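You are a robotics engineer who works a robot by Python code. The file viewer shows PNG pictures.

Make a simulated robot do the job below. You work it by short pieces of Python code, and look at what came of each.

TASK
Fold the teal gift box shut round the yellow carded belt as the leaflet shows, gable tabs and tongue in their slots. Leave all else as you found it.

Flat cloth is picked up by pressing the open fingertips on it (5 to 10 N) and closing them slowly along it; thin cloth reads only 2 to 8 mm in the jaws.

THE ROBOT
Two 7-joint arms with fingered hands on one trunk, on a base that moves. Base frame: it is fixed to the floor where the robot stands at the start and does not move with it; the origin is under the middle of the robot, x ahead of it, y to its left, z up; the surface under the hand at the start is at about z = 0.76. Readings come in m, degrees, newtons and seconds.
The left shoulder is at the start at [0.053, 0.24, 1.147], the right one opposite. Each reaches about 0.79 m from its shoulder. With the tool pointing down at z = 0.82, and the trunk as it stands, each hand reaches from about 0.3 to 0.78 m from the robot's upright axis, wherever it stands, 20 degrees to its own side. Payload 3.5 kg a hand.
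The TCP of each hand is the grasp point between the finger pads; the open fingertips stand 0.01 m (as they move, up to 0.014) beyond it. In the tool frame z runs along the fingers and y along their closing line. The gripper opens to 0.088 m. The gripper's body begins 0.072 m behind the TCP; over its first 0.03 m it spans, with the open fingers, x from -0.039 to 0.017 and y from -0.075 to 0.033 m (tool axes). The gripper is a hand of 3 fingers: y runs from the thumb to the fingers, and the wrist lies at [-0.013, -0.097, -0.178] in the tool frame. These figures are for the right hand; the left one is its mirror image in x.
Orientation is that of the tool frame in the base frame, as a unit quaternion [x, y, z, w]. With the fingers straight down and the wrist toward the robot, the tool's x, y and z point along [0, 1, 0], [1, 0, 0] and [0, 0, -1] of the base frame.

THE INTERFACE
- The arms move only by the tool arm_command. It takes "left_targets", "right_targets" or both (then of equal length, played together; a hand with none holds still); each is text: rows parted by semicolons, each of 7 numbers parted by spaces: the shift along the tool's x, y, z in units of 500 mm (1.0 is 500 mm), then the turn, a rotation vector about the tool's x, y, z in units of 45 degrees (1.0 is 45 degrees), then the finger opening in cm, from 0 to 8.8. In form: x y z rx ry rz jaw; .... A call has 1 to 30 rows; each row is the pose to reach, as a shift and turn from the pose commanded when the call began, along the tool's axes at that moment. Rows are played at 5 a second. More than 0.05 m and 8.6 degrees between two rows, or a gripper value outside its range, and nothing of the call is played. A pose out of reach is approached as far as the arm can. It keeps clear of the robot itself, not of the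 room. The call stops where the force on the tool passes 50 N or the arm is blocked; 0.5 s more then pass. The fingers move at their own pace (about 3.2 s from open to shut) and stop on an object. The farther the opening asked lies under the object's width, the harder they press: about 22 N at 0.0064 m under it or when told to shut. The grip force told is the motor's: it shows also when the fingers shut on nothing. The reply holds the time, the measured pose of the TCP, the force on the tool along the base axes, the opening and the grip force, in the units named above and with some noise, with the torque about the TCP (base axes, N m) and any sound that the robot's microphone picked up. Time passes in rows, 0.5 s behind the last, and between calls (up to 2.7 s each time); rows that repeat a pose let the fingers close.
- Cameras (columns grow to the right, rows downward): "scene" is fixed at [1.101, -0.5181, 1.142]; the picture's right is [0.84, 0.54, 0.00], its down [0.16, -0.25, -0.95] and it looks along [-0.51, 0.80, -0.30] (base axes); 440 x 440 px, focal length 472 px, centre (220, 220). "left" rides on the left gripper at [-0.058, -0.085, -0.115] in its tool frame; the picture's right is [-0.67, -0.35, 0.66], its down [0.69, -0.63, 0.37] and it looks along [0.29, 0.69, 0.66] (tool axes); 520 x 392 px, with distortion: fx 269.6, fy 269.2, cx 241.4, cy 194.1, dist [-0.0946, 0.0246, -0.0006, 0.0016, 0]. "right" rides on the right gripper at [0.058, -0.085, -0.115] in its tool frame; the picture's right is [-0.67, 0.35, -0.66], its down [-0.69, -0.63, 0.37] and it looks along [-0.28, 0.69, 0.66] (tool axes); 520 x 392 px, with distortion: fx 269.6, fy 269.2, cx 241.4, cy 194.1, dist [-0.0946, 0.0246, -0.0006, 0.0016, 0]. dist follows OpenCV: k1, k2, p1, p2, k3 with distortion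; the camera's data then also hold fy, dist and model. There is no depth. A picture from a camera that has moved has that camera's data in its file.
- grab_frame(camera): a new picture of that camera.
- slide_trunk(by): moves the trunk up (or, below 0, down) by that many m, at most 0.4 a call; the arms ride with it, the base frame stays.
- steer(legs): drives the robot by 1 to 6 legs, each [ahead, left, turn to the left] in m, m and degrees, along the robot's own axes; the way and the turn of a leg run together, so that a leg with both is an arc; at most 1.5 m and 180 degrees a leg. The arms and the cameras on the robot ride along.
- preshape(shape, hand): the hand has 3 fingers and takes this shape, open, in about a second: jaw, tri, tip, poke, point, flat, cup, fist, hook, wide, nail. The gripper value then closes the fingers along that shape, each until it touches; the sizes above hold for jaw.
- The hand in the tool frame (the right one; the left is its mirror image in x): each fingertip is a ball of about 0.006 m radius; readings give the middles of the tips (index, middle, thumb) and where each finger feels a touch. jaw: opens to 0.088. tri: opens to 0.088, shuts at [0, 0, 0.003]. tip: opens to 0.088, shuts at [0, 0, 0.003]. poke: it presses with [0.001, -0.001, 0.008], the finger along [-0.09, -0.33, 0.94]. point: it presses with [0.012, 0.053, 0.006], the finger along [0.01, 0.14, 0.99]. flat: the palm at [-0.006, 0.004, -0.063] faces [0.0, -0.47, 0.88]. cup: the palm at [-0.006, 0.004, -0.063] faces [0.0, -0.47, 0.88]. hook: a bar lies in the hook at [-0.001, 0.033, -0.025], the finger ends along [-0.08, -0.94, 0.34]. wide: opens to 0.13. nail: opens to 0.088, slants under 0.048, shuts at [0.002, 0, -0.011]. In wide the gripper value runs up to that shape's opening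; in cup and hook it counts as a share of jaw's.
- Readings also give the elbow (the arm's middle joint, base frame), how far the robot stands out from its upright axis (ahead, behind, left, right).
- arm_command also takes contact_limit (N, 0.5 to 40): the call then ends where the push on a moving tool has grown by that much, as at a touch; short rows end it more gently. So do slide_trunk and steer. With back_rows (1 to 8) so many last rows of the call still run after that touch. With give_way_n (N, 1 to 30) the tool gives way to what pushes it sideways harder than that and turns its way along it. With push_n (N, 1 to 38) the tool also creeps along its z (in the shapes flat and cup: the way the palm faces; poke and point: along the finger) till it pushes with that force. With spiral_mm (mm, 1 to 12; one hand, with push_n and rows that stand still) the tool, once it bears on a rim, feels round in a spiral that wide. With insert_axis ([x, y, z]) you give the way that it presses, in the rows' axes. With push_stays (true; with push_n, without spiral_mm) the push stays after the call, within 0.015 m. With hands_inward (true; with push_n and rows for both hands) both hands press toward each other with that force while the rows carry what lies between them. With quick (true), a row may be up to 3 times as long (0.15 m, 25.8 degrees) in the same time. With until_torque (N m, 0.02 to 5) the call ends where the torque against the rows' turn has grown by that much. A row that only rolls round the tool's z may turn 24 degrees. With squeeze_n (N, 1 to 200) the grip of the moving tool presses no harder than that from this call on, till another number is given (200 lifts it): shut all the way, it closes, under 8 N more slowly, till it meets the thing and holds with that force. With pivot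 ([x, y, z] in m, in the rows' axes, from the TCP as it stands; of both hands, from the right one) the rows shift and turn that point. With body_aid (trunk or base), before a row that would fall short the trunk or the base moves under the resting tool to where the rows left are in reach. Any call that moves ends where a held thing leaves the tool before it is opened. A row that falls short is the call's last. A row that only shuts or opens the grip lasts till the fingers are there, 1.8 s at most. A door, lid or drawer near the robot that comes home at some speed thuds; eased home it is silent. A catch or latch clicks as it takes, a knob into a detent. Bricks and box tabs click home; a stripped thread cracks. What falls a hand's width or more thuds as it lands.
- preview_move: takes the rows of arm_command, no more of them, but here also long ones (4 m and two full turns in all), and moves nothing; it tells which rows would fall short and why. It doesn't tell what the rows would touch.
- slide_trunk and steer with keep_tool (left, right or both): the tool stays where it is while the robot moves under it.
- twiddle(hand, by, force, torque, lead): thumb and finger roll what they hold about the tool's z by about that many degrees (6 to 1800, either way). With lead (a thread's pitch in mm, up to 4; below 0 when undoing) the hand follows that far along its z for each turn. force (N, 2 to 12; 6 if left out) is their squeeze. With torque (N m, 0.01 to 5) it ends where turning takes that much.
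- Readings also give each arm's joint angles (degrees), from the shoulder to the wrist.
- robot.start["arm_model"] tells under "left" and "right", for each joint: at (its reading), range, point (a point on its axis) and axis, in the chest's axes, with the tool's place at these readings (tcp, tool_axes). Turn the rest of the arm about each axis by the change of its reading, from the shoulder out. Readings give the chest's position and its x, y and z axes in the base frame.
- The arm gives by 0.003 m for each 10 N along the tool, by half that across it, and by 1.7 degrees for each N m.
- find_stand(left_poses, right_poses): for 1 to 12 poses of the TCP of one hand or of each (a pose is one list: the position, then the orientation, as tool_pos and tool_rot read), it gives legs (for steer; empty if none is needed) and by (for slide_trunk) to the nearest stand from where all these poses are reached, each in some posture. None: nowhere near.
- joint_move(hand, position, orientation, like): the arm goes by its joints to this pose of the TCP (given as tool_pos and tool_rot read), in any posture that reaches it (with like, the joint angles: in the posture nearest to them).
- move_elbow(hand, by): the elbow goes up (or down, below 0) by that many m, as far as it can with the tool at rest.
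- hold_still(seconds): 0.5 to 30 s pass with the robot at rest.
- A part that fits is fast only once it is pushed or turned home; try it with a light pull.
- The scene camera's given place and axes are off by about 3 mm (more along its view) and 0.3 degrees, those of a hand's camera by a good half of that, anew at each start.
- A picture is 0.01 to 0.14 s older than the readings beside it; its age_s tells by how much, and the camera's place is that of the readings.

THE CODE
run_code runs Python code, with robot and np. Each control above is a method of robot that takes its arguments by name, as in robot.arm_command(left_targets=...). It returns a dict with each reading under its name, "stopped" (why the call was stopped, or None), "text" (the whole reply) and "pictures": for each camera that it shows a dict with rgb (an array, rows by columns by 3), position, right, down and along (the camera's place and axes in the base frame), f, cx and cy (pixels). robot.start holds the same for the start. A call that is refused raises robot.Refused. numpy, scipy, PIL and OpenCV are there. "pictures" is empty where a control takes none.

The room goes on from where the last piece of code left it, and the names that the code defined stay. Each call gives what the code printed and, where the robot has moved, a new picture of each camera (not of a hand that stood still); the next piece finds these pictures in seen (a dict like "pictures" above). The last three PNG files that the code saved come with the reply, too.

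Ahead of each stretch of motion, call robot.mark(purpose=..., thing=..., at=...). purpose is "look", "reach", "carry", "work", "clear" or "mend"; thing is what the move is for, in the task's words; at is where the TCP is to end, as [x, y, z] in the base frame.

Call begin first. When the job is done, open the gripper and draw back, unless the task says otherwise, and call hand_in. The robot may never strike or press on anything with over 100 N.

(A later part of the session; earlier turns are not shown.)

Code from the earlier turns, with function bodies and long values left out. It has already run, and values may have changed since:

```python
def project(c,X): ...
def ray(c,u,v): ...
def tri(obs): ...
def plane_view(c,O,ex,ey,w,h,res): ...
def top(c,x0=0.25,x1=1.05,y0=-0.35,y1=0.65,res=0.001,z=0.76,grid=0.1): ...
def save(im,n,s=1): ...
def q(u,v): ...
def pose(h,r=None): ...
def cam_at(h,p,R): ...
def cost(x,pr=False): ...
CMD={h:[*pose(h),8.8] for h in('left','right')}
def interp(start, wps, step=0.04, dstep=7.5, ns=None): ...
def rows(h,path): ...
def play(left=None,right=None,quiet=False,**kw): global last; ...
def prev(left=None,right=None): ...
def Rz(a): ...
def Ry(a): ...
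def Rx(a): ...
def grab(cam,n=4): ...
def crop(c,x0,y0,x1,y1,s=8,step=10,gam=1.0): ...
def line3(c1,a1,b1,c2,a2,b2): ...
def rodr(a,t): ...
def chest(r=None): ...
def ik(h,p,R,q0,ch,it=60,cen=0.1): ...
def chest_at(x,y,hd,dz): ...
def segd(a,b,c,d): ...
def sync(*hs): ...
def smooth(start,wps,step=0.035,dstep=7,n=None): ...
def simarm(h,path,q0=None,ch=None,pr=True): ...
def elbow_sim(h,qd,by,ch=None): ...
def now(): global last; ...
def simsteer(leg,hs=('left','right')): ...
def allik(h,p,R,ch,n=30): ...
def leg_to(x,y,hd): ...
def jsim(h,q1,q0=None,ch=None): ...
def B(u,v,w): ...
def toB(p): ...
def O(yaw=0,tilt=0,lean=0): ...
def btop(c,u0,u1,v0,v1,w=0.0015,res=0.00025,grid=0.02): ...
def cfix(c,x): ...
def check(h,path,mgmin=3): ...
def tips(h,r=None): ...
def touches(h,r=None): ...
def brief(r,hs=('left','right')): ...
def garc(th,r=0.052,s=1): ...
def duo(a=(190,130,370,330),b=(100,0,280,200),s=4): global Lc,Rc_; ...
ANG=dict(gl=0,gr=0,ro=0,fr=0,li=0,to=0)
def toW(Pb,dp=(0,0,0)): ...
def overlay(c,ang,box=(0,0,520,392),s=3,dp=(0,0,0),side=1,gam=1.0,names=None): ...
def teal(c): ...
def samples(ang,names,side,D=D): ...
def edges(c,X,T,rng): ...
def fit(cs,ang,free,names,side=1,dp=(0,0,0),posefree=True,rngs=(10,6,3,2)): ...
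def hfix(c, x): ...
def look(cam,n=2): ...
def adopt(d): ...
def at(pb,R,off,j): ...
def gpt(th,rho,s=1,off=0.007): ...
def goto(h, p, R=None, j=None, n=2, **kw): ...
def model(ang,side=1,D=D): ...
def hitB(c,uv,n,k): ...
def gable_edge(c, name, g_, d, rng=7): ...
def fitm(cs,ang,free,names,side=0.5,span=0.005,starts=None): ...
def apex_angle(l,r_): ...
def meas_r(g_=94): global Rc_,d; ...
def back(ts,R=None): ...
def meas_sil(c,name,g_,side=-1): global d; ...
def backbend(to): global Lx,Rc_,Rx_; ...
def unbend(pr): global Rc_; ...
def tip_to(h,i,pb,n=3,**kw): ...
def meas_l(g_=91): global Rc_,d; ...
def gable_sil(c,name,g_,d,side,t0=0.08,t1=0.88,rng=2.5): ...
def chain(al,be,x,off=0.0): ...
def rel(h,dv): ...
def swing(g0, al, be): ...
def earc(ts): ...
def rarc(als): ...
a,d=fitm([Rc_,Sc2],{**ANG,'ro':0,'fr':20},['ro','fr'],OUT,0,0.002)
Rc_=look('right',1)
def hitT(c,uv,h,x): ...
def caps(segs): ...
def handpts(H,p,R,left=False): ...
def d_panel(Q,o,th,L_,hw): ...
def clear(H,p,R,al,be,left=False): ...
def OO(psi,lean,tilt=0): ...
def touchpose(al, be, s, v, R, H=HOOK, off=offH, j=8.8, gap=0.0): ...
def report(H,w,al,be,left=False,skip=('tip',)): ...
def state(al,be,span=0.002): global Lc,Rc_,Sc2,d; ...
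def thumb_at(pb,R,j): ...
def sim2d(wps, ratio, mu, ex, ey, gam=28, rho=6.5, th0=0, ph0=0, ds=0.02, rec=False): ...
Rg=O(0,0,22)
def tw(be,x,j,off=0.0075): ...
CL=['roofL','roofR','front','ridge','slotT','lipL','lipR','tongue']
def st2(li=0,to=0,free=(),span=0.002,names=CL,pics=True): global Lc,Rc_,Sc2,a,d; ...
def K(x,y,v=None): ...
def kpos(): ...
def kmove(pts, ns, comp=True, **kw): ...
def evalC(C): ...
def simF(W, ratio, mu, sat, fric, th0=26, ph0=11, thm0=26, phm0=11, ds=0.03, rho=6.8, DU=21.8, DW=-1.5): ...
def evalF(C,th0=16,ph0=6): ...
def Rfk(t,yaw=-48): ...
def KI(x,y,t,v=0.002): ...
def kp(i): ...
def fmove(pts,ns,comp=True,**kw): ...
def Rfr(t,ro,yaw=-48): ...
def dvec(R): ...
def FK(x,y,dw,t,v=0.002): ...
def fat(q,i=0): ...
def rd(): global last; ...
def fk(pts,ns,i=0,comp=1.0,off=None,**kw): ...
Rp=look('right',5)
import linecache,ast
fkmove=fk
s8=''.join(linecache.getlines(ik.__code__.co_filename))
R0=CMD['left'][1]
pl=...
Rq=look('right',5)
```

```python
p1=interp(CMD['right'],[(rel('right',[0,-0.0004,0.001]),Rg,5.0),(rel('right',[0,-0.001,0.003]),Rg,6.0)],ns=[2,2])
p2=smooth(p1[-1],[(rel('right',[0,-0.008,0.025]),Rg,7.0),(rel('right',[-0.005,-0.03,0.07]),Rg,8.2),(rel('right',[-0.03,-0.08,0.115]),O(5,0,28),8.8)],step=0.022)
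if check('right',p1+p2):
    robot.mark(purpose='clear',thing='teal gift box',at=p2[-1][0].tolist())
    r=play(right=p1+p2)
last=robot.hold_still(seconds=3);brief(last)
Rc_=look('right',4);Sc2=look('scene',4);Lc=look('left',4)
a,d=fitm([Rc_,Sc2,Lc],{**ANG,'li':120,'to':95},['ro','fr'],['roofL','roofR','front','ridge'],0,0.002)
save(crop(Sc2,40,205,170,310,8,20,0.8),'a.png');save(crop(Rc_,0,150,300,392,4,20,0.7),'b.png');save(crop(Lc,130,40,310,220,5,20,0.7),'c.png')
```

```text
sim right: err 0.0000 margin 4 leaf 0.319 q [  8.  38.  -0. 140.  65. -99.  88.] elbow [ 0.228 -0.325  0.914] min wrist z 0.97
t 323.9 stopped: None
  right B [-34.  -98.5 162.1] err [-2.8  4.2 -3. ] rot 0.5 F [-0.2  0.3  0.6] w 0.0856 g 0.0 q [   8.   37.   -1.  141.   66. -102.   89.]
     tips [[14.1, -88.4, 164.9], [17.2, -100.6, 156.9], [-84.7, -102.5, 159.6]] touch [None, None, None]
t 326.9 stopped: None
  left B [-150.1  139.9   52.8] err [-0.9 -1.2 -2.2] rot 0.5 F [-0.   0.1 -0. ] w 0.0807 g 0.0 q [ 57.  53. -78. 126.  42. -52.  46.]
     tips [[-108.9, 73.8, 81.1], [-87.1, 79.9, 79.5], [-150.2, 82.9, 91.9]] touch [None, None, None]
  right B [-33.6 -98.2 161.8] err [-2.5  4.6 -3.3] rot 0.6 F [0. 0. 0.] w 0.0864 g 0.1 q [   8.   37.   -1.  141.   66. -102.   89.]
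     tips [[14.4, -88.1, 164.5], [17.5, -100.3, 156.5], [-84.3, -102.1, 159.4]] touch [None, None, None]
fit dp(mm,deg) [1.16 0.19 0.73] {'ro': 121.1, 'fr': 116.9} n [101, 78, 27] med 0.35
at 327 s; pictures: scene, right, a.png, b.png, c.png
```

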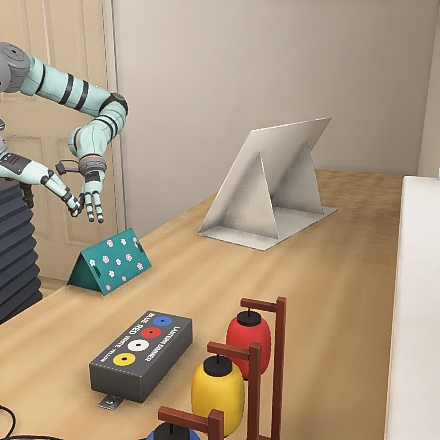

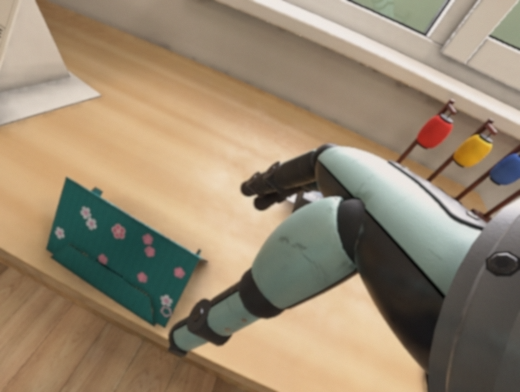

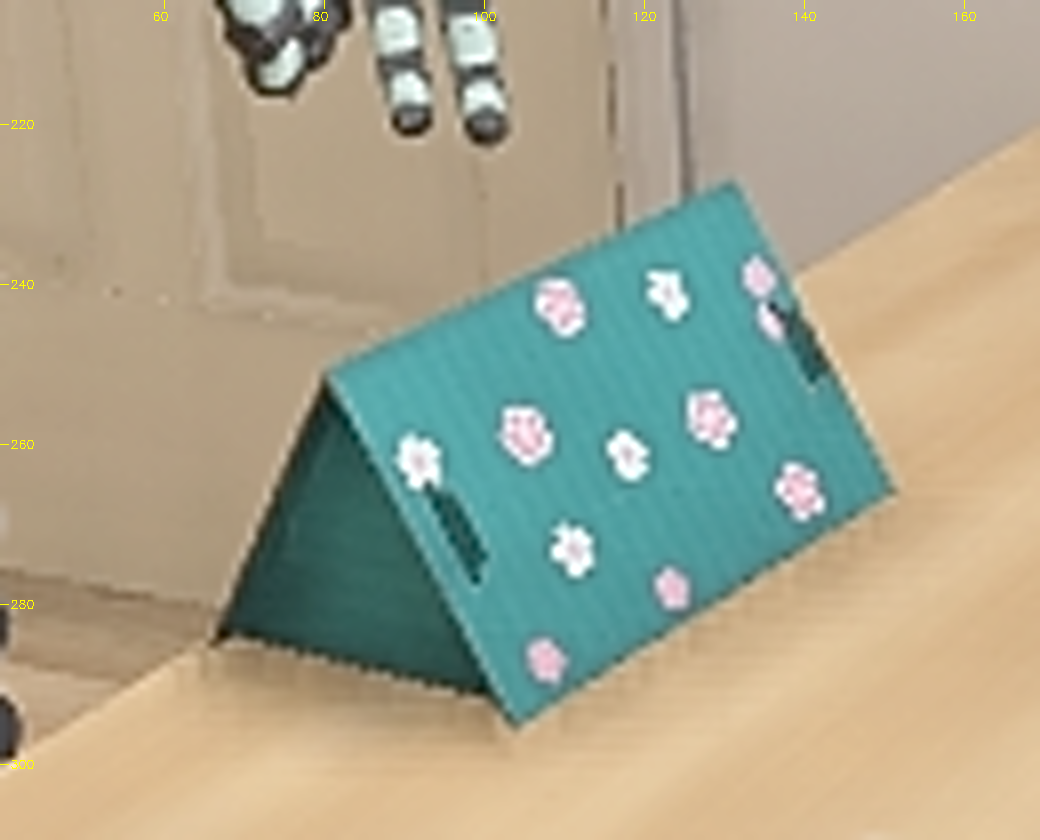

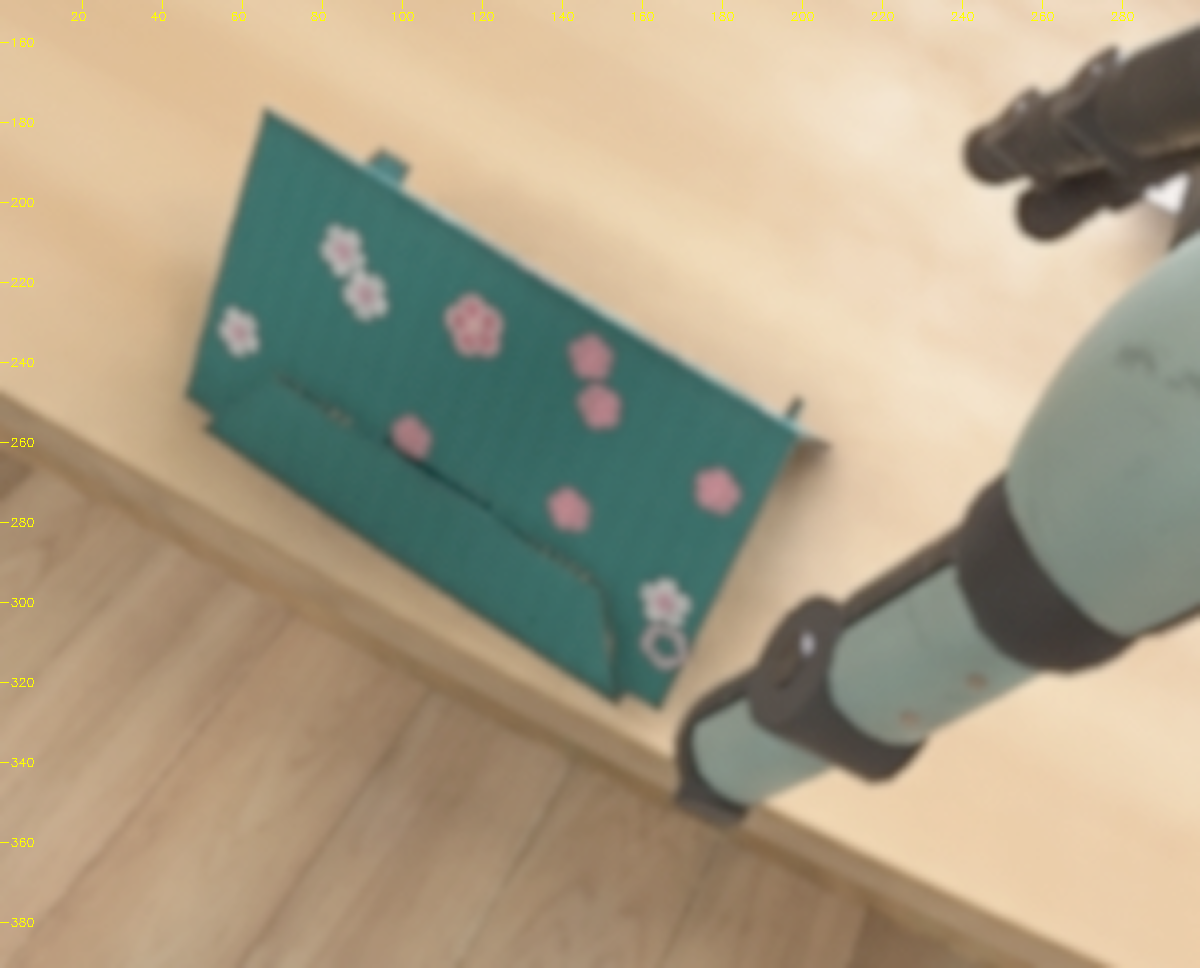

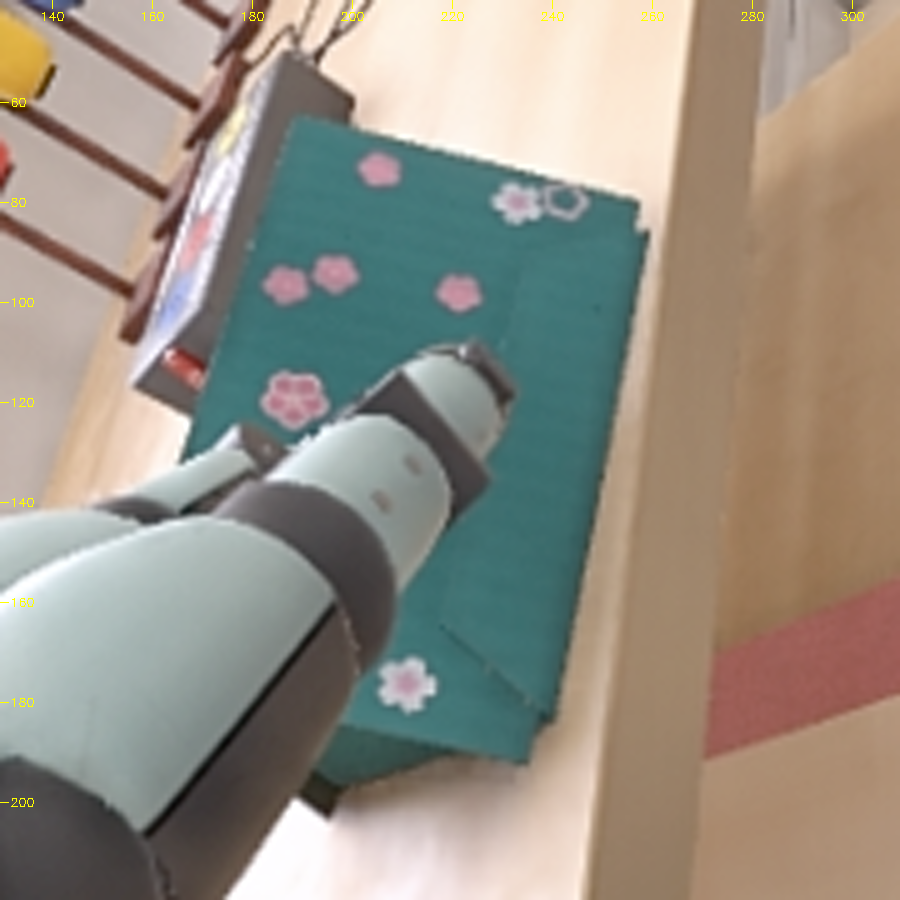

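```python
S0=robot.start['pictures']['scene'];S1=look('scene',3)
save(np.hstack([S0['rgb'],S1['rgb']]),'a.png',1.8)
save(np.vstack([crop(S0,185,190,350,260,6,20),crop(S1,185,190,350,260,6,20)]),'b.png')
save(crop(look('right',4),30,165,220,340,5,20,0.7),'c.png')
```

```text
at 327 s; pictures: a.png, b.png, c.png
```

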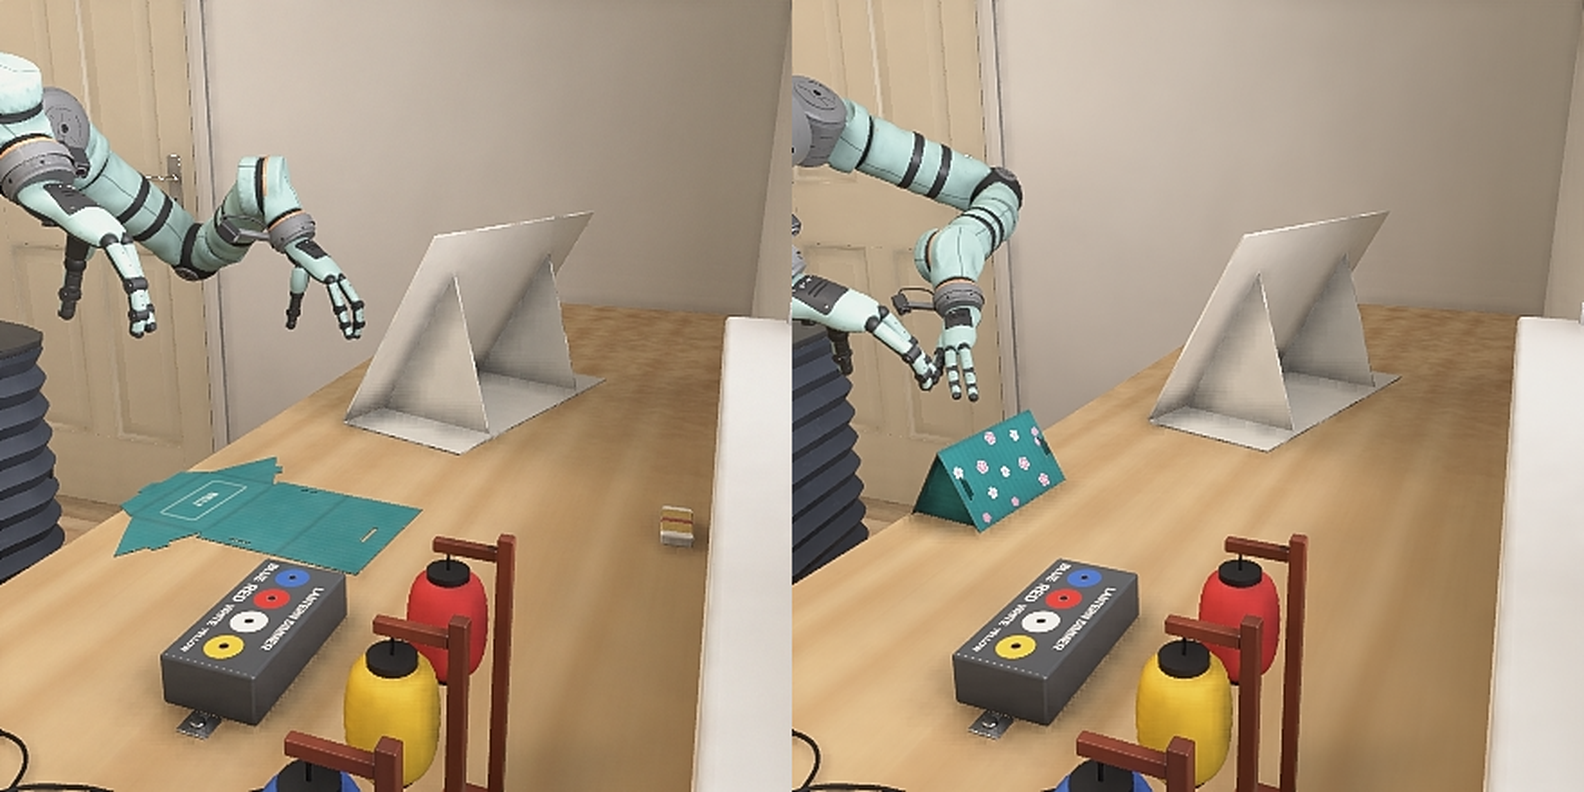

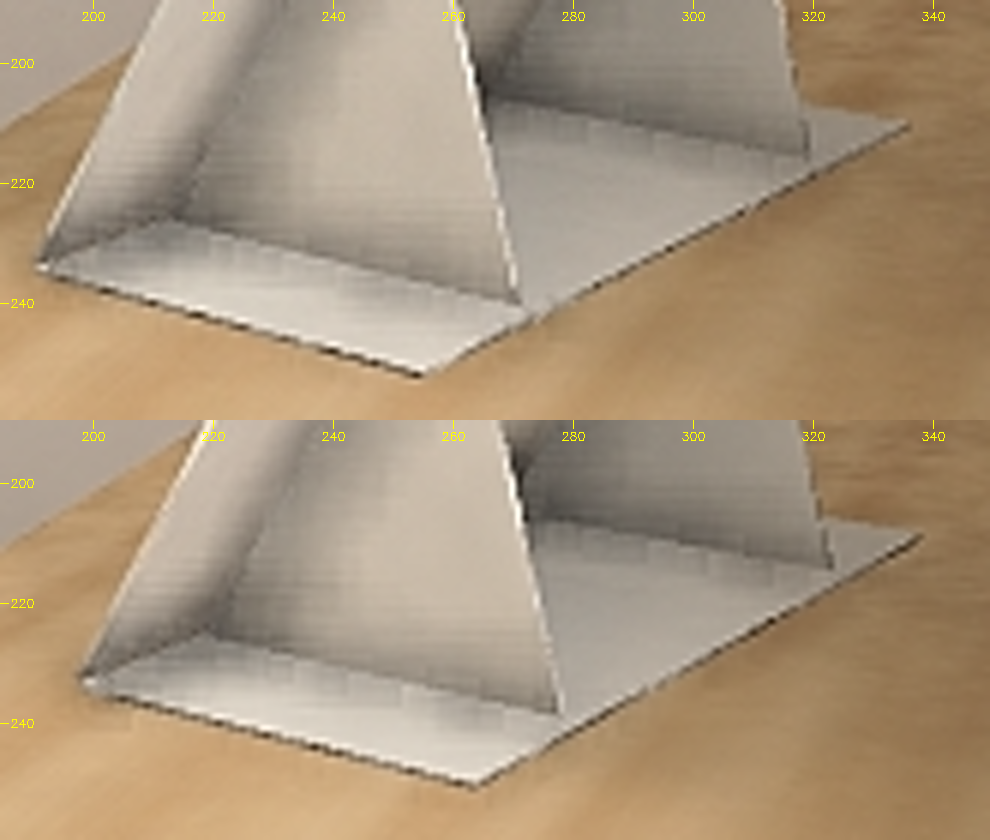

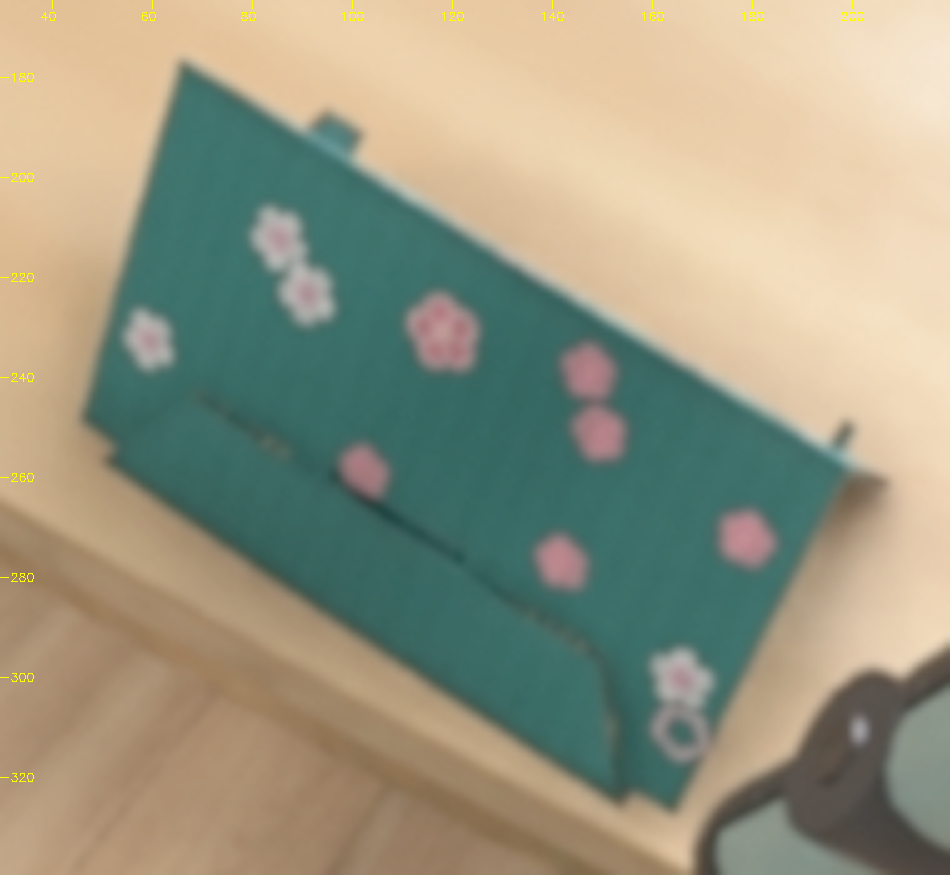

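Request:
hand_in()

```text
Handed in.
```

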